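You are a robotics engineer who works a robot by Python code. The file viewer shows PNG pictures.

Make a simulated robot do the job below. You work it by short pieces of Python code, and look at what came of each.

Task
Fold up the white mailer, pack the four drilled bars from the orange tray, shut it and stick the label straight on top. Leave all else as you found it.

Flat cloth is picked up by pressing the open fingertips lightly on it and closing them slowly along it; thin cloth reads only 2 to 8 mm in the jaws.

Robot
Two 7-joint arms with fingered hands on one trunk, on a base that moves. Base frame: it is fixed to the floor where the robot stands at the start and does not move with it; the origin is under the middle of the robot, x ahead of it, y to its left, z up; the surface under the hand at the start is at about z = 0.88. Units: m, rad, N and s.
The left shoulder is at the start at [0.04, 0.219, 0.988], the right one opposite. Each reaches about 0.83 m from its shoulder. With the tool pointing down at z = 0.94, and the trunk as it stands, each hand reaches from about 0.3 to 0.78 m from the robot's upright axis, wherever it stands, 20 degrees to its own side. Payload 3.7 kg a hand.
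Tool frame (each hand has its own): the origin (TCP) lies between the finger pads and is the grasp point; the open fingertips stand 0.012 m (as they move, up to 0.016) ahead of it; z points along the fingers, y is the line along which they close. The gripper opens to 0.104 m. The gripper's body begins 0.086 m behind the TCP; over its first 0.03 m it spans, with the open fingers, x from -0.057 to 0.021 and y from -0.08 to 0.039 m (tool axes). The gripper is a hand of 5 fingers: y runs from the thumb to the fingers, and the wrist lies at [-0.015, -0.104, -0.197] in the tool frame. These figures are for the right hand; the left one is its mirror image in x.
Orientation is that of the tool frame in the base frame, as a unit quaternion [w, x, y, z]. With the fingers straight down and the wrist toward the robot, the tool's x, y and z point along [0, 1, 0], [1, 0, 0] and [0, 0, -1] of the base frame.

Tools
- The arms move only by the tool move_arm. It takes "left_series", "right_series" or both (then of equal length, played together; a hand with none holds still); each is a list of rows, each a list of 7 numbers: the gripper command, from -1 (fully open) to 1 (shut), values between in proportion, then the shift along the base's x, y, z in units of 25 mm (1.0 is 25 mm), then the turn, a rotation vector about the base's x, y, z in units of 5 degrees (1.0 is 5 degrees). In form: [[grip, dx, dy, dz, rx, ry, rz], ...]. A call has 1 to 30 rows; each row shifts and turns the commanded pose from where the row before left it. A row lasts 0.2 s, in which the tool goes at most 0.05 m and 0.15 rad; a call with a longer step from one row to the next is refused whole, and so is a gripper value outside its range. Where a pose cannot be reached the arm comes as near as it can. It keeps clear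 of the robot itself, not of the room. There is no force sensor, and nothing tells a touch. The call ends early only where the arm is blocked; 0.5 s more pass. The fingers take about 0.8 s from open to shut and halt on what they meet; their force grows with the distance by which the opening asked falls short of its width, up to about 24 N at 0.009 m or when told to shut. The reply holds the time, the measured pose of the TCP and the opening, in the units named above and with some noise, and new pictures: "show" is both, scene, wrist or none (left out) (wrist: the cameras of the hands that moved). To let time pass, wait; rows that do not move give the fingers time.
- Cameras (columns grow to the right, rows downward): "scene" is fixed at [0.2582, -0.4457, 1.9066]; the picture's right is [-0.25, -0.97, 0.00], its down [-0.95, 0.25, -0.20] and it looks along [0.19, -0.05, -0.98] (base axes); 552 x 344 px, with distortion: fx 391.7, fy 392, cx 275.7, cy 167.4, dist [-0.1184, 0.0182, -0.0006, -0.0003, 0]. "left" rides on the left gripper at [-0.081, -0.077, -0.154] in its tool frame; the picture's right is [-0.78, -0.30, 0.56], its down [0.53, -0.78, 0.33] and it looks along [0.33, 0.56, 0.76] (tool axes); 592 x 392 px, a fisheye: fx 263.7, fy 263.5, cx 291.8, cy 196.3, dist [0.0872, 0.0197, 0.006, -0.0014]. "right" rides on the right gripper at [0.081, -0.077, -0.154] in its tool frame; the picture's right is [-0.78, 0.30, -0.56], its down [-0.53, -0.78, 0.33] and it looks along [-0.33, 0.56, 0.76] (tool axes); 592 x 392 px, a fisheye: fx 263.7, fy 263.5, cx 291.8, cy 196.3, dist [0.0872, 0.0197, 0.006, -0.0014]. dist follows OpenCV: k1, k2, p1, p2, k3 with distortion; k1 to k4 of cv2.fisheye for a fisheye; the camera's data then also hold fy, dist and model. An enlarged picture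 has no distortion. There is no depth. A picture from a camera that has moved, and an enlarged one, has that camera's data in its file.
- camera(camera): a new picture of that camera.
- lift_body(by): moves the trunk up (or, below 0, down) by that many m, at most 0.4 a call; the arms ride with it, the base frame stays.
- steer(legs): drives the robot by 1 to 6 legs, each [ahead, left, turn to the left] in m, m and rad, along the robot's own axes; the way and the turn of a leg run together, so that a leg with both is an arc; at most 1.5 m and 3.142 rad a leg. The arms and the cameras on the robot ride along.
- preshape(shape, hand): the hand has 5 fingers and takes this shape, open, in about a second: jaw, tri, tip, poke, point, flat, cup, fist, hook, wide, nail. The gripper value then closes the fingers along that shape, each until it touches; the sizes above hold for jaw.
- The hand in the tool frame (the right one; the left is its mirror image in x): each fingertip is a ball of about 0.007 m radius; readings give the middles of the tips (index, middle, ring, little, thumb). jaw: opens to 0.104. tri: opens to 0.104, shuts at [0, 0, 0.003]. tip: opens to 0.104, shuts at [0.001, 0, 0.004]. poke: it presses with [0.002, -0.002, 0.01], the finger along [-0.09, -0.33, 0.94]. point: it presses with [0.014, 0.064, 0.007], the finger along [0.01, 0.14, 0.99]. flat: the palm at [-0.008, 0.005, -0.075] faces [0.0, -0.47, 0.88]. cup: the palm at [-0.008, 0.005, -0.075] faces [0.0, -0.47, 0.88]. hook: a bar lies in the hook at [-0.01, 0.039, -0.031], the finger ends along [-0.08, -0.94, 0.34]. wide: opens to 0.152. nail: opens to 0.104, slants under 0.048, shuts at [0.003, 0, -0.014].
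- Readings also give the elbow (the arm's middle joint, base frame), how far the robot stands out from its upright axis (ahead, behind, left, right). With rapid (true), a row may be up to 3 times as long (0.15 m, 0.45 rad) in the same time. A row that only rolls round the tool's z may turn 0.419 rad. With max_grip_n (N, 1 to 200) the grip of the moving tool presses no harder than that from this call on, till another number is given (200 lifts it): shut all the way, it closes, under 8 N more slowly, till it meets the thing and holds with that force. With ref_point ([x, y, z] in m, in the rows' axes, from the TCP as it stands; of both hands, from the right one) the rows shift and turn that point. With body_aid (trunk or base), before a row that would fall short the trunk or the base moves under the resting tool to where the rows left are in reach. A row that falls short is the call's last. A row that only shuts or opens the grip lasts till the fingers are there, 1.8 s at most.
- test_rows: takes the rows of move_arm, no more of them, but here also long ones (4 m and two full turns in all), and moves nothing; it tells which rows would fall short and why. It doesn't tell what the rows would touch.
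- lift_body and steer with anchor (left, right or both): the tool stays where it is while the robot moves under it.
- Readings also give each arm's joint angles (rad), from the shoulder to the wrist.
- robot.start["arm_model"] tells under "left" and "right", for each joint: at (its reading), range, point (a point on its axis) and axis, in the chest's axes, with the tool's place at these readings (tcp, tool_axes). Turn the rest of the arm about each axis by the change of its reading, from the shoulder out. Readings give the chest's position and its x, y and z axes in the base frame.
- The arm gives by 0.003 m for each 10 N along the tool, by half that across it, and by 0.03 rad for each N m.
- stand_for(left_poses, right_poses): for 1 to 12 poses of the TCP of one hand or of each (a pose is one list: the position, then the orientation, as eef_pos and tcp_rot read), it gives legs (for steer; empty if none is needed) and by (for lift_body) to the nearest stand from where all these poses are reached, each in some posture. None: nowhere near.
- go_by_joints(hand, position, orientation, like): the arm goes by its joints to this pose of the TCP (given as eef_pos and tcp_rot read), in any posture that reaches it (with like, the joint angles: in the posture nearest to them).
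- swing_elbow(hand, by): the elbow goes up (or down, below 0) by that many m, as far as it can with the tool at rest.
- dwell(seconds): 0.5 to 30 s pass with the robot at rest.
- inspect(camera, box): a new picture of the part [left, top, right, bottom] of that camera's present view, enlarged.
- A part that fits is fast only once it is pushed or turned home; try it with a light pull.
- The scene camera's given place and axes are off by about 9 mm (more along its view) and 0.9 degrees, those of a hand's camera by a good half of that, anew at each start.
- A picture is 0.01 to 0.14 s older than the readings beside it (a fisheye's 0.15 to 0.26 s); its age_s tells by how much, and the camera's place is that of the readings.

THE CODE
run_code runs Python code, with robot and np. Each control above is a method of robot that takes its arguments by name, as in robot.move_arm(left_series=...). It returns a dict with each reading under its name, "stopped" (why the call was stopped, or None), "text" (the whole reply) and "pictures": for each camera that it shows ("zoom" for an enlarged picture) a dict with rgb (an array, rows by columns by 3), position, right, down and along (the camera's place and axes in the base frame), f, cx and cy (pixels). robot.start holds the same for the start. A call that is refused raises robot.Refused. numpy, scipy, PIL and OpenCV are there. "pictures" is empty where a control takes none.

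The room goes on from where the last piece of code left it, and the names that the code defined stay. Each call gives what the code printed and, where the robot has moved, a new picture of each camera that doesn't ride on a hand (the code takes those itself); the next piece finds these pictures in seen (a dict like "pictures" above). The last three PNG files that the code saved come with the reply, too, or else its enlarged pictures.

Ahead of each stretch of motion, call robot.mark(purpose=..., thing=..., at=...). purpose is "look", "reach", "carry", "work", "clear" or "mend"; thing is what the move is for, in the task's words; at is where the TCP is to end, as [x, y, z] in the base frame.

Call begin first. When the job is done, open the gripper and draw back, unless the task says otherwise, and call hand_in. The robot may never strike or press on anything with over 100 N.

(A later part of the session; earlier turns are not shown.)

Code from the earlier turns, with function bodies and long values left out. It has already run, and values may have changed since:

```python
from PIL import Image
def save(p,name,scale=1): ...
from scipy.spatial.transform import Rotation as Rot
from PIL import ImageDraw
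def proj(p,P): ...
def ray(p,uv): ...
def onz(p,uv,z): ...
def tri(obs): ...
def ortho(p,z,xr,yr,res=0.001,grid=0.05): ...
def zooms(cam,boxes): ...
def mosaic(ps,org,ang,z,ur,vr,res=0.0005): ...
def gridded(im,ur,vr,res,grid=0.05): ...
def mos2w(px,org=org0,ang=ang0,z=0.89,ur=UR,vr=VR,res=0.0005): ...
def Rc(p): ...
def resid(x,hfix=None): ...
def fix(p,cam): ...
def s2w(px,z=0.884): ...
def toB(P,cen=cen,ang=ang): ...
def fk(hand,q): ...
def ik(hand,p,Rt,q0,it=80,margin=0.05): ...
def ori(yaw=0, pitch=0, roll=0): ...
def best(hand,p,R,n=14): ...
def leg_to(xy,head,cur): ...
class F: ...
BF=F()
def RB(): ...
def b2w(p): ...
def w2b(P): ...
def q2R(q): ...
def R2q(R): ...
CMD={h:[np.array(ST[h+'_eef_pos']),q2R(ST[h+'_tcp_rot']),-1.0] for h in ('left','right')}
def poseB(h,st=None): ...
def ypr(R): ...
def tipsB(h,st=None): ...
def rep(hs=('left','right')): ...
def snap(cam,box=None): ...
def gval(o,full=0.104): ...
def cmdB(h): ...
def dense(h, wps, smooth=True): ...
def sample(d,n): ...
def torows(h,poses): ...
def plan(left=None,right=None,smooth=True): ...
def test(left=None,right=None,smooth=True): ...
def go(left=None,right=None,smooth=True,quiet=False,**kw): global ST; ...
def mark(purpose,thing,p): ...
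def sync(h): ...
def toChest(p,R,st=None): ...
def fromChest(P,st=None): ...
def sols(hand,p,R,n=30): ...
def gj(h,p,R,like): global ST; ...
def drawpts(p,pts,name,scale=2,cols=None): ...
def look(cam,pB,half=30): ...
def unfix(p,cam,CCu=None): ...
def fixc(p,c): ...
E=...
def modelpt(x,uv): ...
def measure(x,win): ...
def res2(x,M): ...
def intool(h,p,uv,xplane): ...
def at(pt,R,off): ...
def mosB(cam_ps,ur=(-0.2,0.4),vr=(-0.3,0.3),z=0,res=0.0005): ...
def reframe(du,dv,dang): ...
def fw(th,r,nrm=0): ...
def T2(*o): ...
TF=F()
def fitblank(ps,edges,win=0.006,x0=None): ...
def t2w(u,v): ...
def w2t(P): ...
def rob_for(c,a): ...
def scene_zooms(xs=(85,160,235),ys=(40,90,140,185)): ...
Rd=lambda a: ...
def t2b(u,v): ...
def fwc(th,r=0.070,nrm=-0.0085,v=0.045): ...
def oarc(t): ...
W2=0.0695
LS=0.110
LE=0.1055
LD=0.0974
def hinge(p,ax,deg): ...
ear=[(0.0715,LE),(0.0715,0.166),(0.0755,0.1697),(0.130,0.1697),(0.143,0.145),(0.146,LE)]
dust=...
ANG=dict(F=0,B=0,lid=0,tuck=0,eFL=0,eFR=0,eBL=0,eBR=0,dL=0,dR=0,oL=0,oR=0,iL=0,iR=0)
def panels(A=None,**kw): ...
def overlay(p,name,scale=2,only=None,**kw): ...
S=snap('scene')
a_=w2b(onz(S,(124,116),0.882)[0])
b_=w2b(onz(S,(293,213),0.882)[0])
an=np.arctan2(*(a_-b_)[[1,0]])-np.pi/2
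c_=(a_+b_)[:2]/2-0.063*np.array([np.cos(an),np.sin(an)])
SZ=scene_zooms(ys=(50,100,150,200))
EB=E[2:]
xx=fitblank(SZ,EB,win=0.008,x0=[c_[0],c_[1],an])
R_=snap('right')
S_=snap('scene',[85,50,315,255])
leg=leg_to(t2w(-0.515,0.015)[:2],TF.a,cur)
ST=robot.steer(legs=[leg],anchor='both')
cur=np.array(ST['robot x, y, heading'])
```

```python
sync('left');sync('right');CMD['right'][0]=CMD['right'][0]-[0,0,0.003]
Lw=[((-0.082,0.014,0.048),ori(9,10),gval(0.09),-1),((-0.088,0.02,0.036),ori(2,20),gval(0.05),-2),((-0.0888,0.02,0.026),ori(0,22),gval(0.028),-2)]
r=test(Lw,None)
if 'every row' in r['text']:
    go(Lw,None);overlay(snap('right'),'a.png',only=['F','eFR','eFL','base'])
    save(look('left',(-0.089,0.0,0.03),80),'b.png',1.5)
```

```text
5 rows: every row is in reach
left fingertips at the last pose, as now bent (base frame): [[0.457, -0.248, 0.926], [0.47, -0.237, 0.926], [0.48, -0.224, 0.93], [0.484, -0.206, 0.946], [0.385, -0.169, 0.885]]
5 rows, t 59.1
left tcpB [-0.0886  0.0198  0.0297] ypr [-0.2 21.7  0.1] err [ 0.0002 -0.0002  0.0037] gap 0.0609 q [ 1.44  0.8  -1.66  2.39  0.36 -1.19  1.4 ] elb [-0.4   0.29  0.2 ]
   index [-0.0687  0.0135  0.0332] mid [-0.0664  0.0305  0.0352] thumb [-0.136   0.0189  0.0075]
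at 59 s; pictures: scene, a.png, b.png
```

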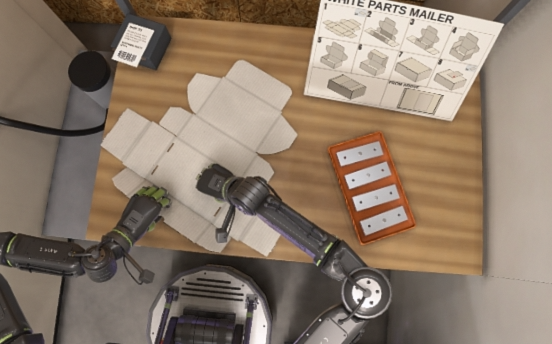

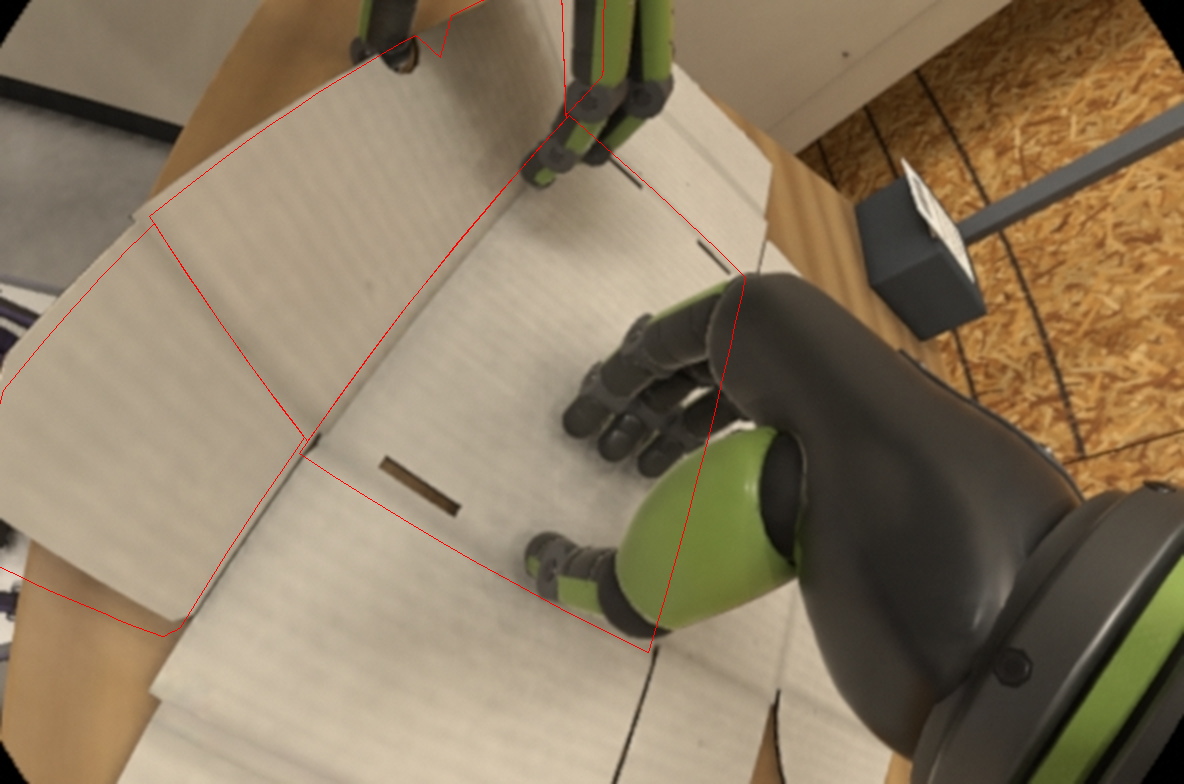

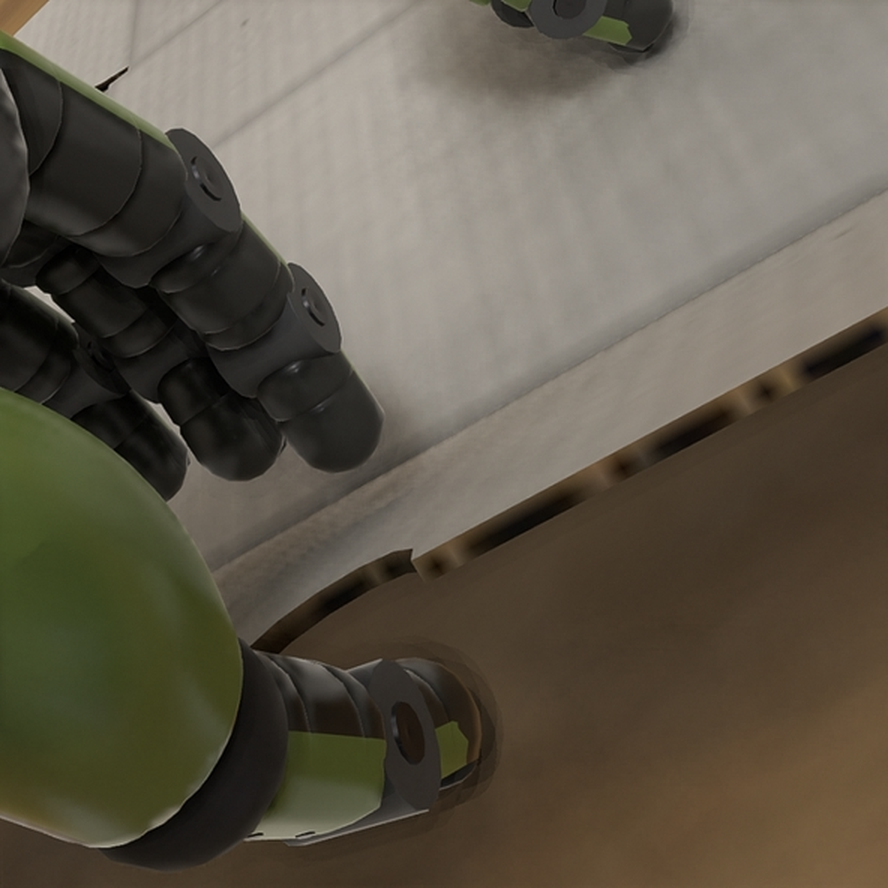

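```python
save(snap('right',[150,0,350,110]),'a.png',1.8)
overlay(snap('scene',[105,150,215,245]),'b.png',only=['F','eFR','eFL','base'],F=47)
print(ST['left_fingertips'])
```

```text
[[-0.0063, 0.0198, 0.0041], [0.0108, 0.0226, 0.0031], [0.0265, 0.022, 0.0003], [0.0427, 0.0241, -0.0126], [-0.0011, -0.0522, 0.0031]]
at 59 s; pictures: a.png, b.png
```

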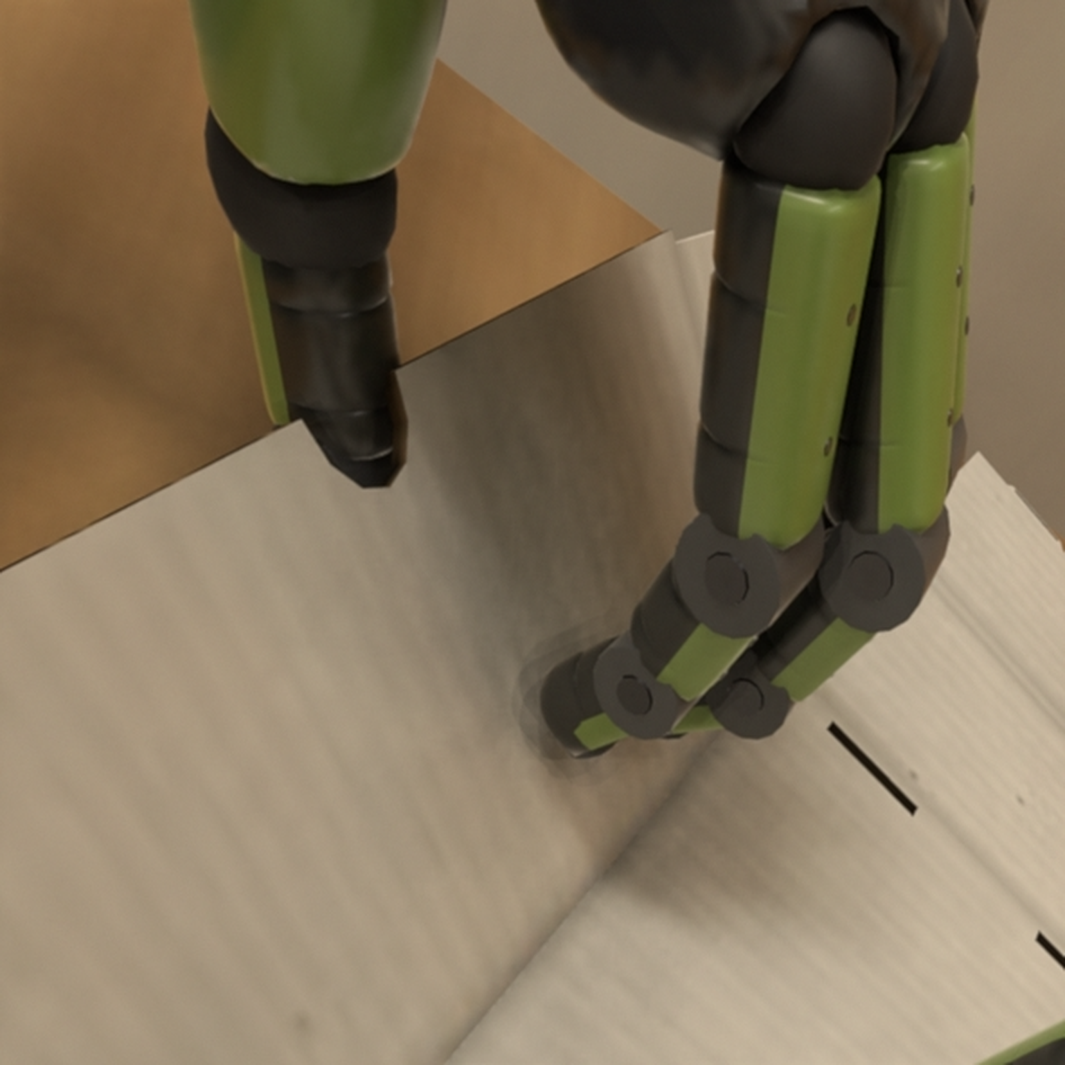

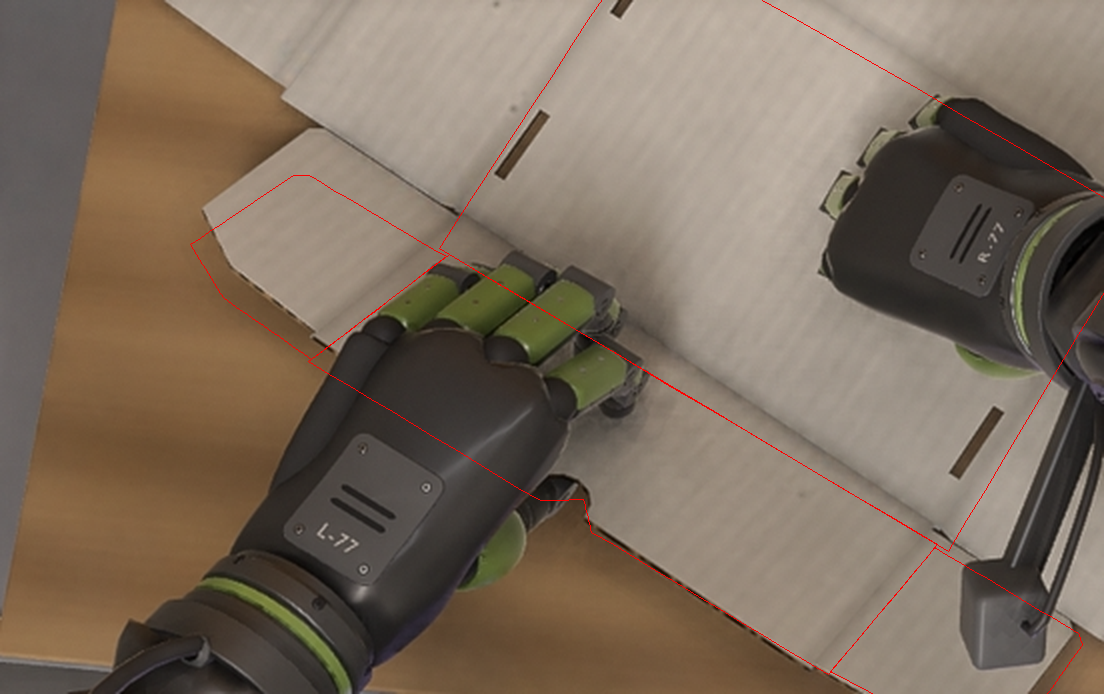

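```python
SZ=scene_zooms(ys=(50,100,150,200))
xx=fitblank(SZ,EB,win=0.008,x0=[0.007,0.001,np.radians(-3.5)]);reframe(xx[0],xx[1],np.degrees(xx[2]));print(w2t(BF.c),np.degrees(BF.a-TF.a))
def fitang(p,px,panel,idx,key,rng_=(-10,190),**kw):
    best=None
    for a in np.arange(*rng_,0.5):
        e=np.linalg.norm(proj(p,b2w(panels(**{**kw,key:a})[panel][idx]))[0]-px)
        if best is None or e<best[1]: best=(a,e)
    return best
R_=snap('right');print(fitang(R_,(131/2,217/2),'F',6,'F'))
rep();overlay(R_,'a.png',F=46)
```

```text
fit n 136 du dv [0.0102 0.0019] deg -2.6176855342882703 med 0.14350155623991767
[0.0009 0.0134 0.    ] -27.44273330249255
(np.float64(31.5), np.float64(1.630541235595021))
left tcpB [-0.0995  0.0134  0.0297] ypr [ 2.5 21.7  0.1] err [ 0.0002 -0.0002  0.0037] gap 0.0609 q [ 1.44  0.8  -1.66  2.39  0.36 -1.19  1.4 ] elb [-0.42  0.27  0.2 ]
   index [-0.0794  0.0079  0.0332] mid [-0.0779  0.0251  0.0352] thumb [-0.1468  0.0103  0.0075]
right tcpB [ 0.002  -0.0745  0.0129] ypr [95.5 -0.   0. ] err [-0.0003  0.0006  0.0035] gap 0.0359 q [ 1.71  0.71 -1.82  1.76  1.78 -0.76 -0.22] elb [-0.01 -0.46  0.26]
   index [-0.0062 -0.0508  0.0094] mid [ 0.0107 -0.0499  0.0085] thumb [ 0.0043 -0.1     0.0103]
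at 59 s; pictures: a.png
```

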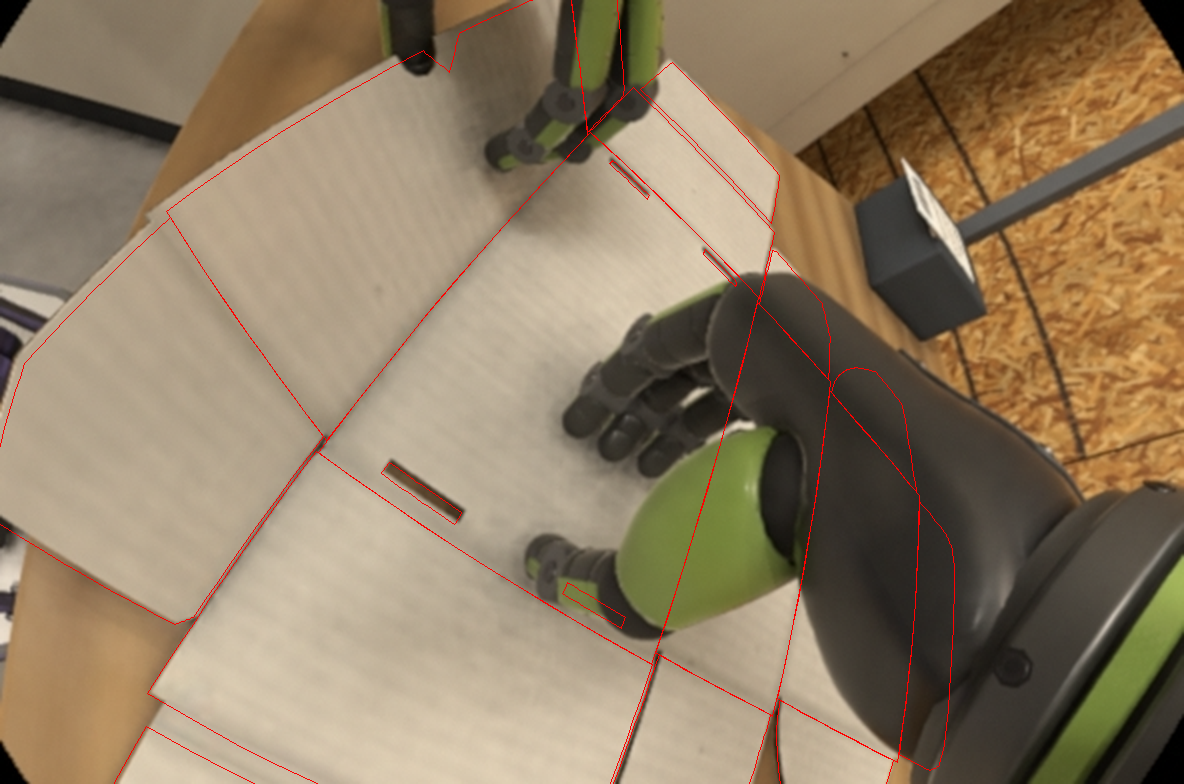

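```python
mark('reach','front wall of the white mailer',(-0.0875,0.018,0.032))
Lw=[((-0.096,0.015,0.034),ori(1,15),gval(0.028),-1),((-0.0875,0.018,0.032),ori(0,12),gval(0.015),-2),(None,None,1,-1),(None,None,1,-2)]
go(Lw,None,max_grip_n=20);print(ST['left_fingertips'])
overlay(snap('right'),'a.png',F=62)
```

```text
6 rows, t 61.5
left tcpB [-0.0862  0.017   0.0329] ypr [-0.2 12.4  0.1] err [ 0.0013 -0.001   0.0009] gap 0.0115 q [ 1.55  0.76 -1.64  2.26  0.7  -1.13  1.23] elb [-0.4   0.27  0.22]
   index [-0.0755  0.01    0.0329] mid [-0.0728  0.0277  0.0331] thumb [-0.0898  0.0165  0.0322]
[[-0.007, 0.0105, 0.0023], [0.0108, 0.0131, 0.0027], [0.028, 0.0121, -0.0004], [0.0427, 0.0112, -0.0125], [-0.0005, -0.0036, -0.0001]]
at 61 s; pictures: scene, a.png
```

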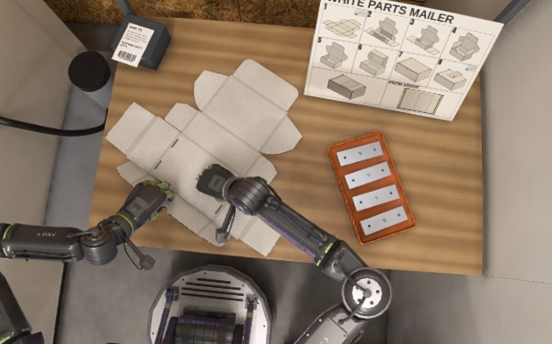

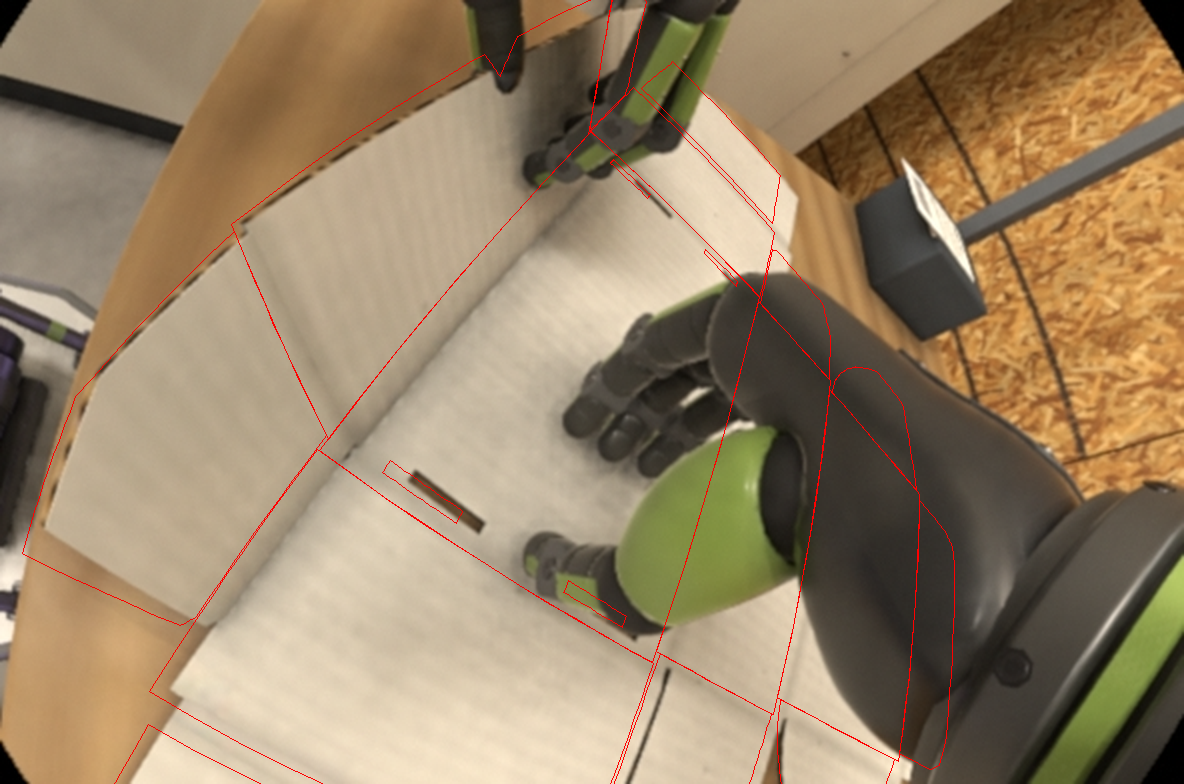

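```python
SZ=scene_zooms(ys=(50,100,150,200))
xx=fitblank(SZ,EB,win=0.009,x0=[0.014,0.0,np.radians(-3.5)]);reframe(xx[0],xx[1],np.degrees(xx[2]));print(w2t(BF.c),np.degrees(BF.a-TF.a))
R_=snap('right');print(fitang(R_,(240/2,228/2),'F',6,'F'))
rep();overlay(R_,'a.png',F=52);save(look('left',cmdB('left')[0],75),'b.png',1.5)
```

```text
fit n 142 du dv [ 0.0113 -0.001 ] deg -2.688254474916908 med 0.1569909861572511
[0.0105 0.0073 0.    ] -30.130987777409462
(np.float64(55.5), np.float64(3.5282638372266883))
left tcpB [-0.0982  0.0134  0.0329] ypr [ 2.5 12.4  0.1] err [ 0.0013 -0.0009  0.0009] gap 0.0115 q [ 1.55  0.76 -1.64  2.26  0.7  -1.13  1.23] elb [-0.43  0.25  0.22]
   index [-0.0872  0.0069  0.0329] mid [-0.0853  0.0248  0.0331] thumb [-0.1017  0.0128  0.0322]
right tcpB [-0.0053 -0.0737  0.0126] ypr [98.2 -0.   0.1] err [0.0002 0.0007 0.0032] gap 0.0368 q [ 1.71  0.71 -1.82  1.76  1.78 -0.77 -0.22] elb [-0.   -0.46  0.26]
   index [-0.0146 -0.0504  0.0091] mid [ 0.0022 -0.0487  0.0082] thumb [-0.0018 -0.0991  0.01  ]
at 61 s; pictures: a.png, b.png
```

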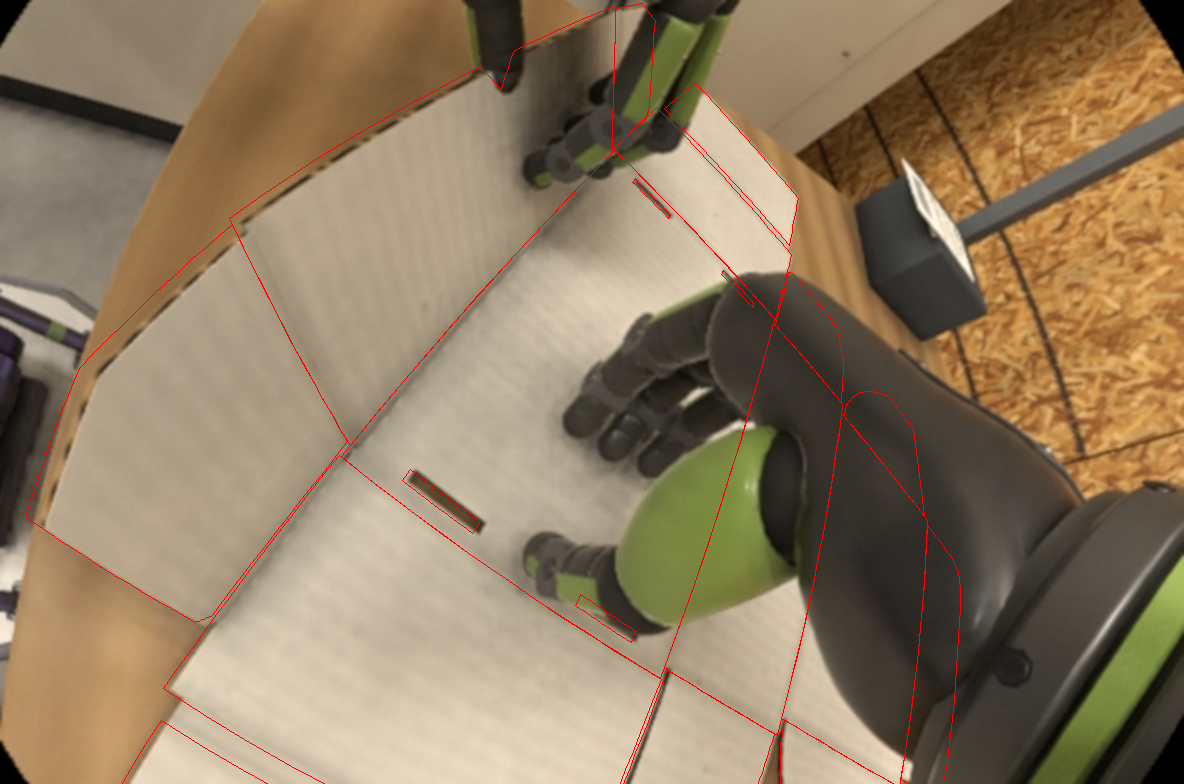

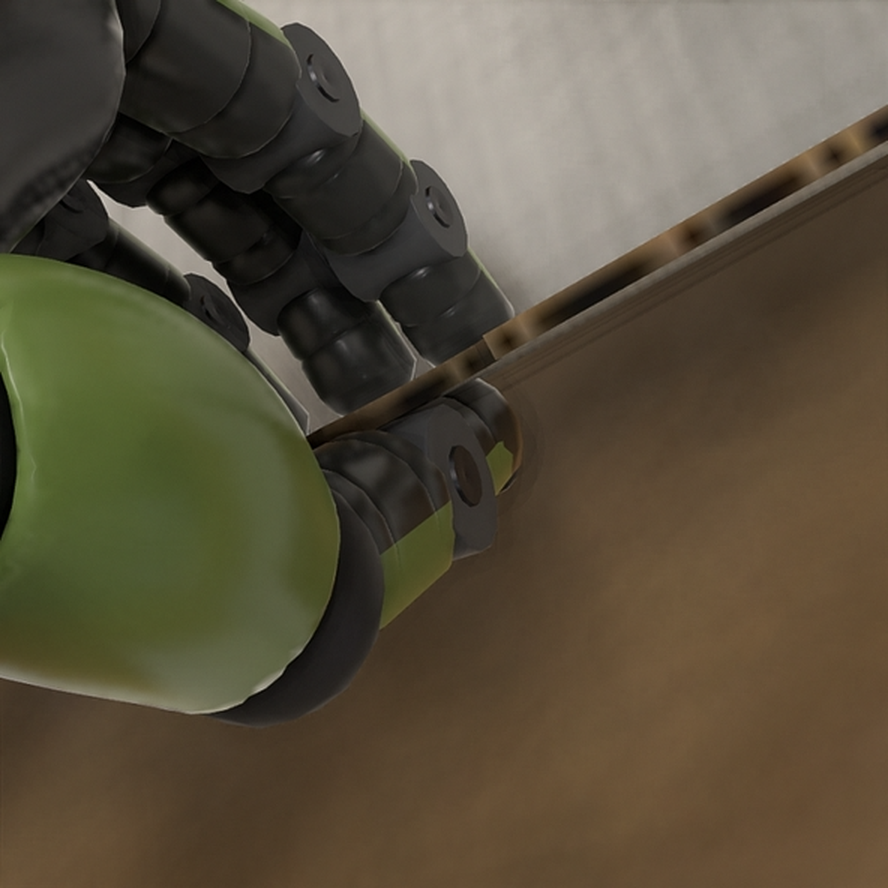

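```python
ANG['F']=55
def rotabout(p,R,P,deg,ax='z'):
    Q=Rot.from_euler(ax,deg,degrees=True).as_matrix();P=np.array(P,float);return P+Q@(np.array(p)-P),Q@R
pl_,Rl_,_=cmdB('left');Pv=(0.002,-0.049,0)
Lw=[(*rotabout(pl_,Rl_,Pv,a),1,-1) for a in np.linspace(0,30,9)[1:]]
r=test(Lw,None)
if 'every row' in r['text']:
    mark('carry','white mailer, square to the table',Lw[-1][0]);go(Lw,None)
    c_=rotabout([0,0,0],np.eye(3),Pv,30)[0];reframe(c_[0],c_[1],30)
    overlay(snap('scene',[85,40,315,255]),'a.png')
```

```text
8 rows: every row is in reach
left fingertips at the last pose, as now bent (base frame): [[0.385, -0.245, 0.913], [0.393, -0.229, 0.913], [0.396, -0.212, 0.916], [0.397, -0.197, 0.927], [0.373, -0.235, 0.913]]
8 rows, t 63.5
left tcpB [-0.1172 -0.0437  0.0332] ypr [32.3 12.6  0.3] err [0.0004 0.0012 0.0012] gap 0.0106 q [ 1.54  0.32 -1.65  2.27  0.68 -1.86  1.89] elb [-0.31  0.18  0.22]
   index [-0.106  -0.043   0.0321] mid [-0.1112 -0.0281  0.0334] thumb [-0.1207 -0.047   0.0307]
at 63 s; pictures: scene, a.png
```

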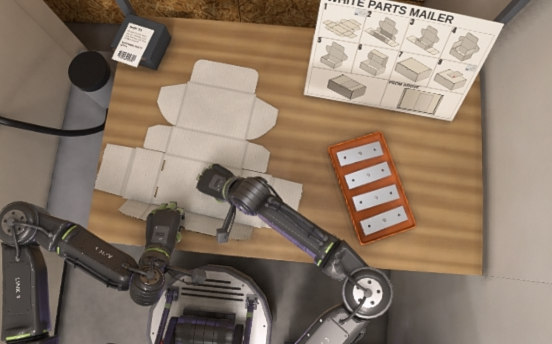

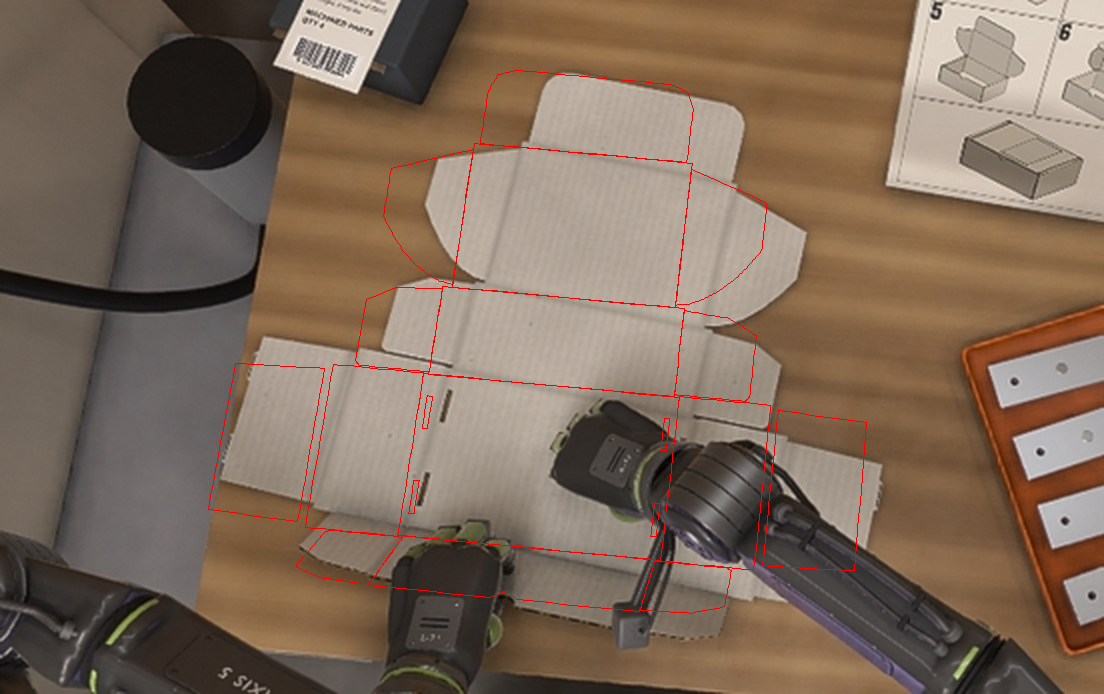

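```python
SZ=scene_zooms(ys=(50,100,150,200))
xx=fitblank(SZ,EB,win=0.009,x0=[-0.006,-0.010,np.radians(-5.3)]);reframe(xx[0],xx[1],np.degrees(xx[2]));print(w2t(BF.c),np.degrees(BF.a-TF.a));rep()
pl_,Rl_,_=cmdB('left');pr_,Rr_,_=cmdB('right')
HB=np.array([0.10,-0.085,0.0]);RHB=ori(85,25)
Lw=[(pl_,Rl_,1,-2)]+[(*rotabout(pl_,Rl_,(-W2,0,0),a,'y'),1,-1) for a in np.linspace(0,68,11)[1:]]
Rw=[(pr_+[0,0,0.025],None,None,-1.5),(HB+[0,0,0.03],RHB,1,-6),(None,None,None,-4.5)]
r=test(Lw,Rw)
```

```text
fit n 153 du dv [-0.0037 -0.0106] deg -6.417818704263645 med 0.16283662943914035
[-0.018   0.0023  0.    ] -6.548806481673107
left tcpB [-0.0972  0.015   0.0332] ypr [ 8.7 12.6  0.3] err [0.0009 0.0009 0.0012] gap 0.0106 q [ 1.54  0.32 -1.65  2.27  0.68 -1.86  1.89] elb [-0.19  0.3   0.22]
   index [-0.0867  0.0112  0.0321] mid [-0.0855  0.0269  0.0334] thumb [-0.1018  0.0134  0.0307]
right tcpB [-0.0064 -0.0573  0.0141] ypr [74.6 -0.   0.1] err [0.0007 0.0004 0.0047] gap 0.0346 q [ 1.71  0.71 -1.82  1.76  1.78 -0.76 -0.22] elb [-0.16 -0.42  0.26]
   index [-0.0057 -0.0324  0.0104] mid [ 0.0105 -0.0374  0.0097] thumb [-0.0133 -0.082   0.0115]
12 rows: every row is in reach
left fingertips at the last pose, as now bent (base frame): [[0.42, -0.261, 0.91], [0.428, -0.247, 0.909], [0.437, -0.232, 0.913], [0.45, -0.223, 0.925], [0.416, -0.255, 0.923]]
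right fingertips at the last pose, as now bent (base frame): [[0.518, -0.388, 0.922], [0.533, -0.397, 0.922], [0.546, -0.406, 0.926], [0.558, -0.417, 0.938], [0.5, -0.43, 0.902]]
at 63 s; pictures: scene, 322_zoom.png, 323_zoom.png, 324_zoom.png
```

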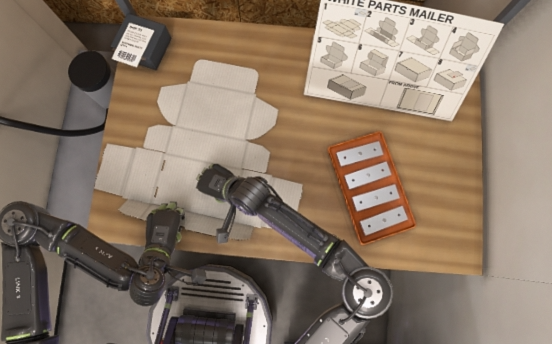

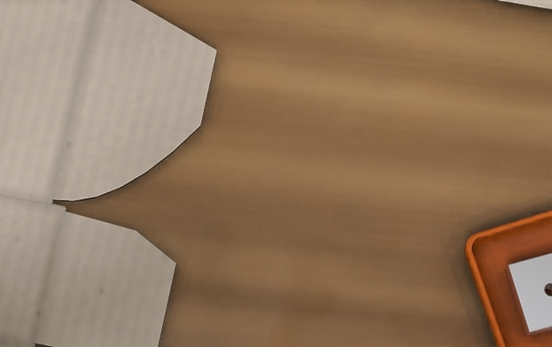

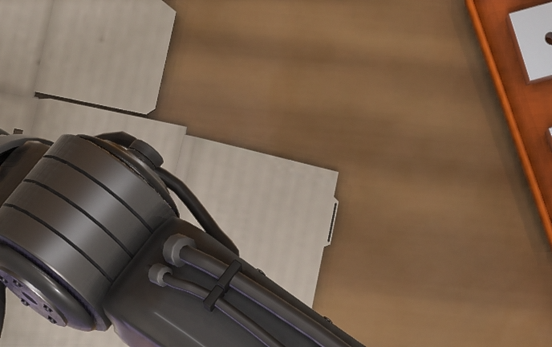

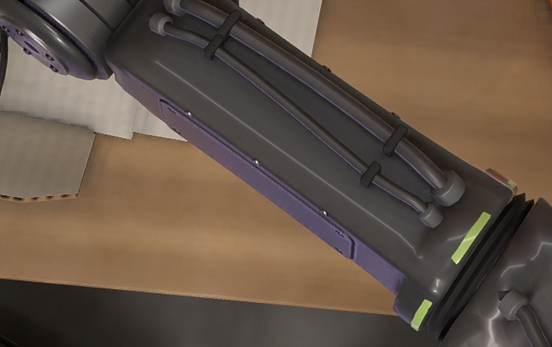

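```python
mark('reach','back wall of the white mailer',HB+[0,0,0.03])
go(None,Rw[:2])
def quiet_pic(): Image.new('RGB',(8,8)).save('z.png')
SZ=scene_zooms(ys=(50,100,150,200))
xx=fitblank(SZ,EB,win=0.009);reframe(xx[0],xx[1],np.degrees(xx[2]));print(w2t(BF.c),np.degrees(BF.a-TF.a));rep(('left',))
overlay(snap('right'),'a.png')
```

```text
8 rows, t 66.1
right tcpB [ 0.1017 -0.083   0.0346] ypr [85.3 25.  -0. ] err [0.0017 0.002  0.0046] gap 0.0002 q [ 1.35  0.67 -1.37  1.15  2.37 -0.98 -1.23] elb [-0.15 -0.41  0.18]
   index [ 0.0958 -0.0768  0.0332] mid [ 0.1127 -0.0801  0.0328] thumb [ 0.1024 -0.0796  0.0361]
fit n 160 du dv [-0.  0.] deg -0.0068778636626858096 med 0.16923718996923942
[-0.018   0.0023  0.    ] -6.555684345335792
left tcpB [-0.0968  0.0151  0.0331] ypr [ 8.6 12.6  0.3] err [0.0012 0.0011 0.0011] gap 0.0108 q [ 1.54  0.32 -1.64  2.27  0.68 -1.86  1.89] elb [-0.19  0.29  0.22]
   index [-0.087   0.0112  0.033 ] mid [-0.0855  0.027   0.0329] thumb [-0.102   0.0137  0.0321]
at 66 s; pictures: scene, a.png
```

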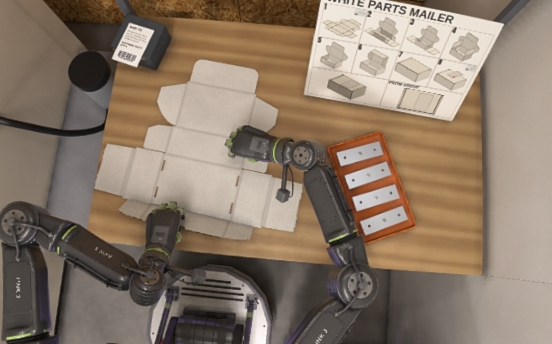

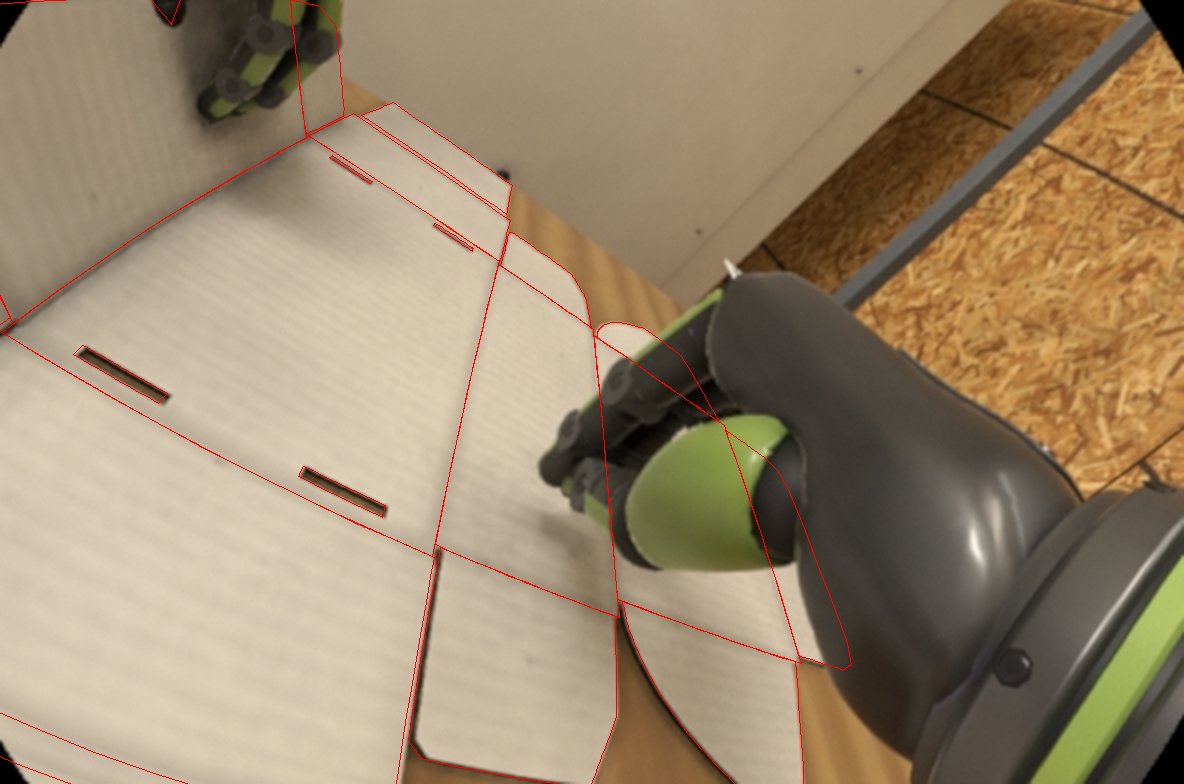

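```python
CMD['right'][0]=CMD['right'][0]+RB()@np.array([0.0007,0.0008,0.0036])
pl_,Rl_,_=cmdB('left');PINCH0=(pl_.copy(),Rl_.copy())
Lw=[(*rotabout(pl_,Rl_,(-W2,0,0),a,'y'),1,-1) for a in np.linspace(0,68,11)[1:]]
mark('work','front wall of the white mailer',Lw[-1][0]);go(Lw,None)
print(ST['left_fingertips'])
overlay(snap('right'),'a.png',F=120);overlay(snap('scene',[85,110,315,255]),'b.png',F=120)
```

```text
10 rows, t 69.3
left tcpB [-0.0508  0.0136  0.0386] ypr [  3.1 -55.4   8.2] err [-0.0002 -0.0004  0.0001] gap 0.0099 q [ 1.6   0.04 -1.6   0.97  1.77 -1.87  0.92] elb [-0.16  0.21  0.24]
   index [-0.0472  0.0097  0.0294] mid [-0.047   0.0264  0.0283] thumb [-0.0541  0.0111  0.042 ]
[[-0.0054, 0.0089, 0.0021], [0.011, 0.0124, 0.0031], [0.0265, 0.0107, 0.0012], [0.043, 0.0103, -0.0114], [-0.0018, -0.005, 0.0008]]
at 69 s; pictures: scene, a.png, b.png
```

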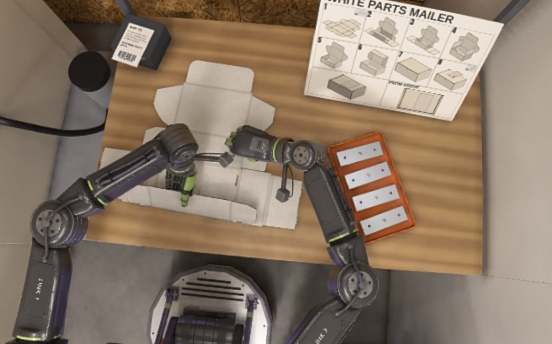

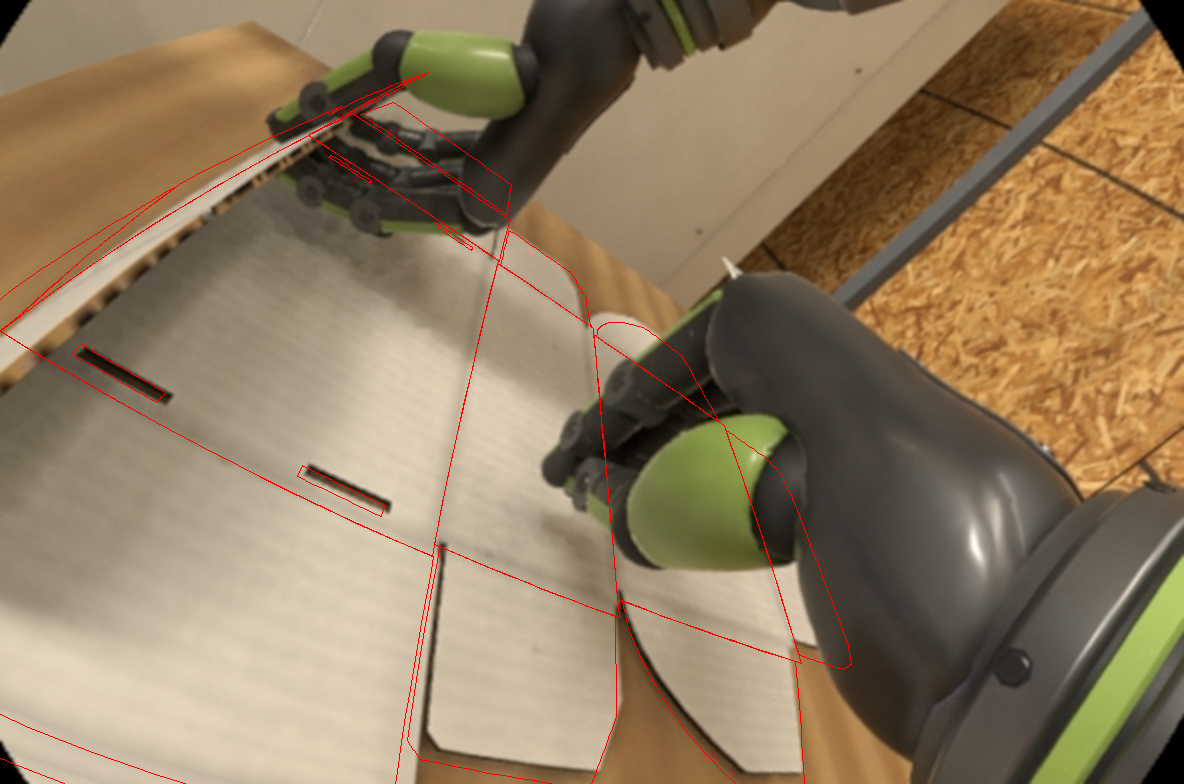

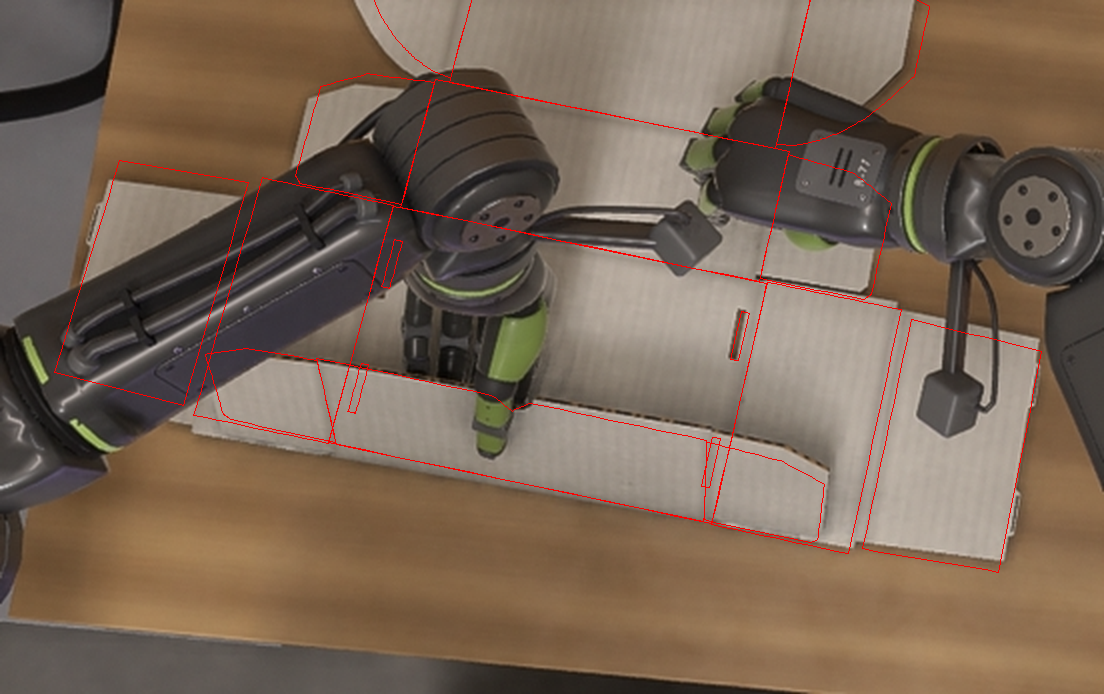

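```python
Lw=[((-0.060,0.014,0.042),ori(4,-35,4),1,-2.7),((-0.0705,0.014,0.0435),ori(4,-8,0),1,-3.5)]
mark('work','front wall of the white mailer',Lw[-1][0]);go(Lw,None)
print(ST['left_fingertips'])
SZ=scene_zooms(ys=(50,100,150,200))
xx=fitblank(SZ,EB,win=0.009,x0=[-0.003,0.002,np.radians(2.5)]);reframe(xx[0],xx[1],np.degrees(xx[2]));print(w2t(BF.c),np.degrees(BF.a-TF.a));rep(('left',))
overlay(snap('right'),'a.png',F=90);overlay(snap('left'),'b.png',F=90)
```

```text
7 rows, t 71.1
left tcpB [-0.0713  0.0136  0.0431] ypr [ 3.5 -7.7 -0.1] err [-0.0008 -0.0004 -0.0004] gap 0.0087 q [ 1.71  0.39 -1.64  2.    1.17 -1.5   1.58] elb [-0.2   0.32  0.27]
   index [-0.062   0.0089  0.039 ] mid [-0.0624  0.0251  0.0396] thumb [-0.0735  0.0107  0.0433]
[[-0.0053, 0.0095, 0.0029], [0.0109, 0.01, 0.0022], [0.0268, 0.0109, -0.0002], [0.0432, 0.0088, -0.0118], [-0.0028, -0.0024, 0.0001]]
fit n 149 du dv [0.0033 0.0035] deg 3.0969967423909135 med 0.16349995891233146
[-0.0143  0.0055  0.    ] -3.4586876029448788
left tcpB [-0.0739  0.0141  0.0431] ypr [ 0.4 -7.7 -0.1] err [-0.0008 -0.0004 -0.0004] gap 0.0087 q [ 1.71  0.39 -1.64  2.    1.17 -1.5   1.58] elb [-0.18  0.32  0.27]
   index [-0.0648  0.0089  0.039 ] mid [-0.0644  0.0251  0.0396] thumb [-0.0763  0.0113  0.0433]
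at 71 s; pictures: scene, a.png, b.png
```

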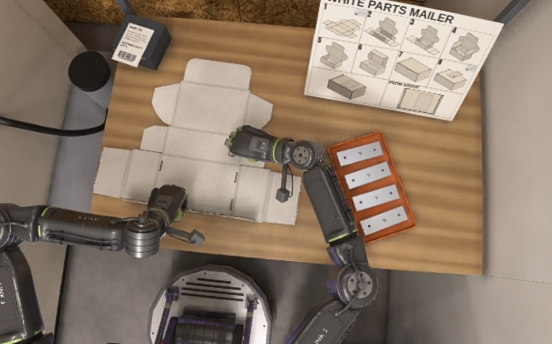

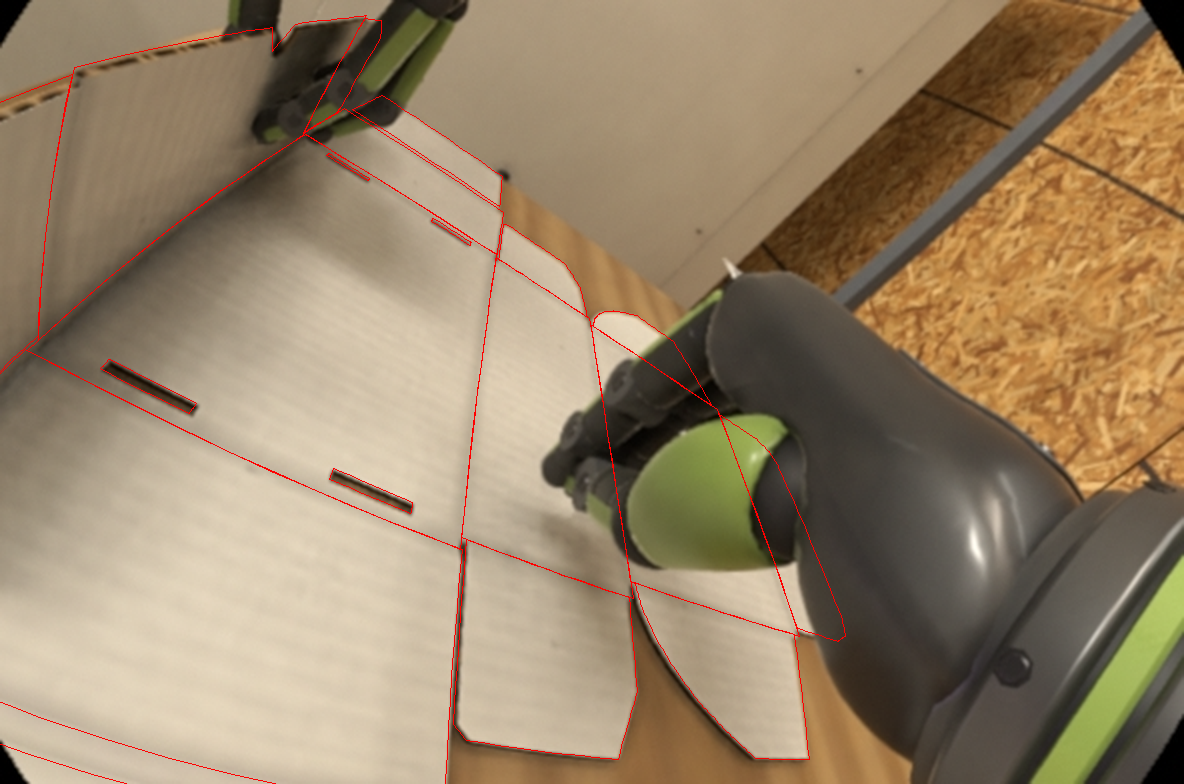

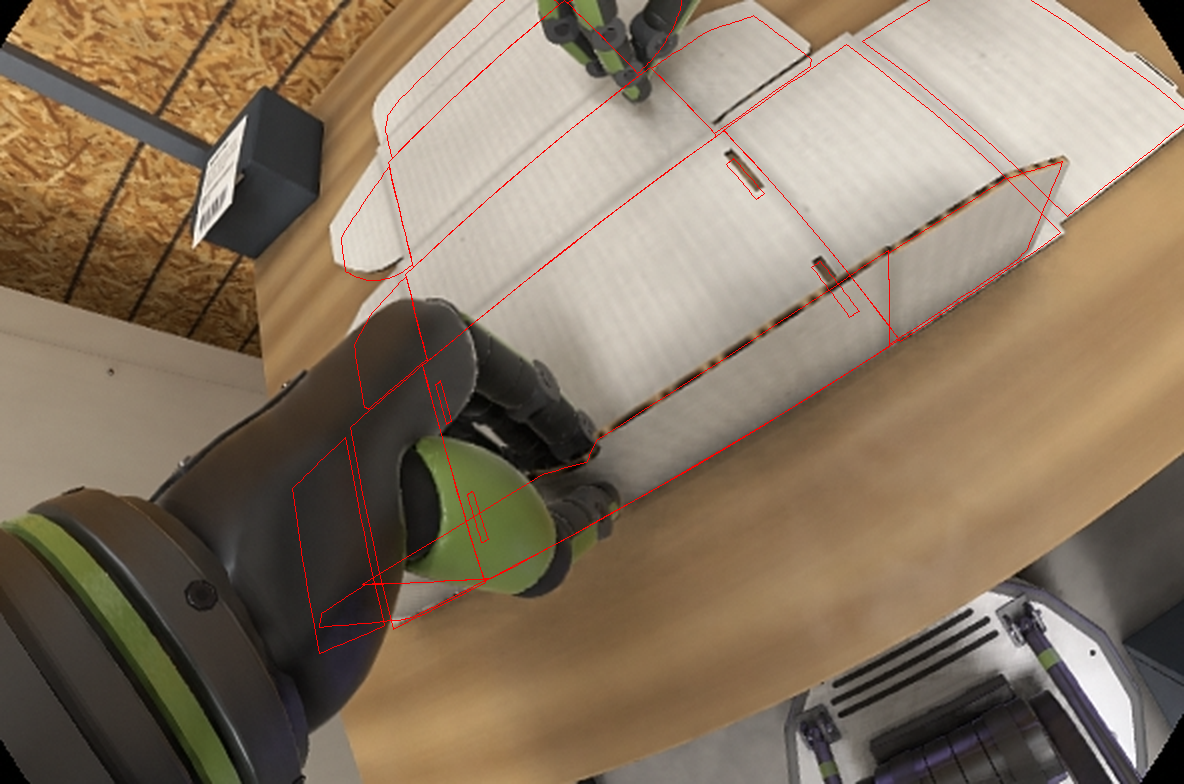

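```python
ANG['F']=90
Rf=ori(88,10);FT=np.array([0.012,0.105,-0.02])
tg=at((0.085,-0.205,0.05),Rf,FT)
Rw=[(tg,Rf,None)]
r=test(None,Rw)
if 'every row' in r['text']:
    mark('reach','lid of the white mailer, from below',tg);go(None,Rw)
    ST=robot.preshape(shape='flat',hand='right');CMD['right'][2]=-1.0
    print(ST['right_fingertips']);rep(('right',));print(tipsB('right'))
    save(snap('left'),'a.png',2)
```

```text
7 rows: every row is in reach
right fingertips at the last pose, as now bent (base frame): [[0.425, -0.6, 0.891], [0.44, -0.608, 0.891], [0.455, -0.614, 0.894], [0.469, -0.621, 0.907], [0.431, -0.603, 0.894]]
7 rows, t 73.1
right tcpB [ 0.0923 -0.3042  0.0108] ypr [88.1 10.  -0.2] err [-0.0012  0.0011 -0.0013] gap 0.0002 q [ 1.42  0.75 -1.38  0.7   2.26 -1.52 -1.57] elb [-0.19 -0.42  0.2 ]
   index [ 0.087  -0.2999  0.0069] mid [ 0.1033 -0.3014  0.0082] thumb [ 0.093  -0.3005  0.0114]
[[0.0115, 0.0945, -0.0222], [-0.011, 0.0995, -0.013], [-0.0328, 0.0916, -0.0177], [-0.0556, 0.0681, -0.0288], [0.0444, 0.0543, -0.0459]]
right tcpB [ 0.0927 -0.3044  0.0106] ypr [88.   9.9 -0.3] err [-0.0008  0.0009 -0.0015] gap 0.0002 q [ 1.42  0.75 -1.38  0.7   2.26 -1.52 -1.57] elb [-0.19 -0.42  0.2 ]
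   index [ 0.0842 -0.2148  0.0487] mid [ 0.1069 -0.2091  0.0406] thumb [ 0.0497 -0.2573  0.065 ]
[[ 0.0842 -0.2148  0.0487]
 [ 0.1069 -0.2091  0.0406]
 [ 0.1284 -0.2184  0.044 ]
 [ 0.1503 -0.2442  0.051 ]
 [ 0.0497 -0.2573  0.065 ]]
at 74 s; pictures: scene, a.png
```

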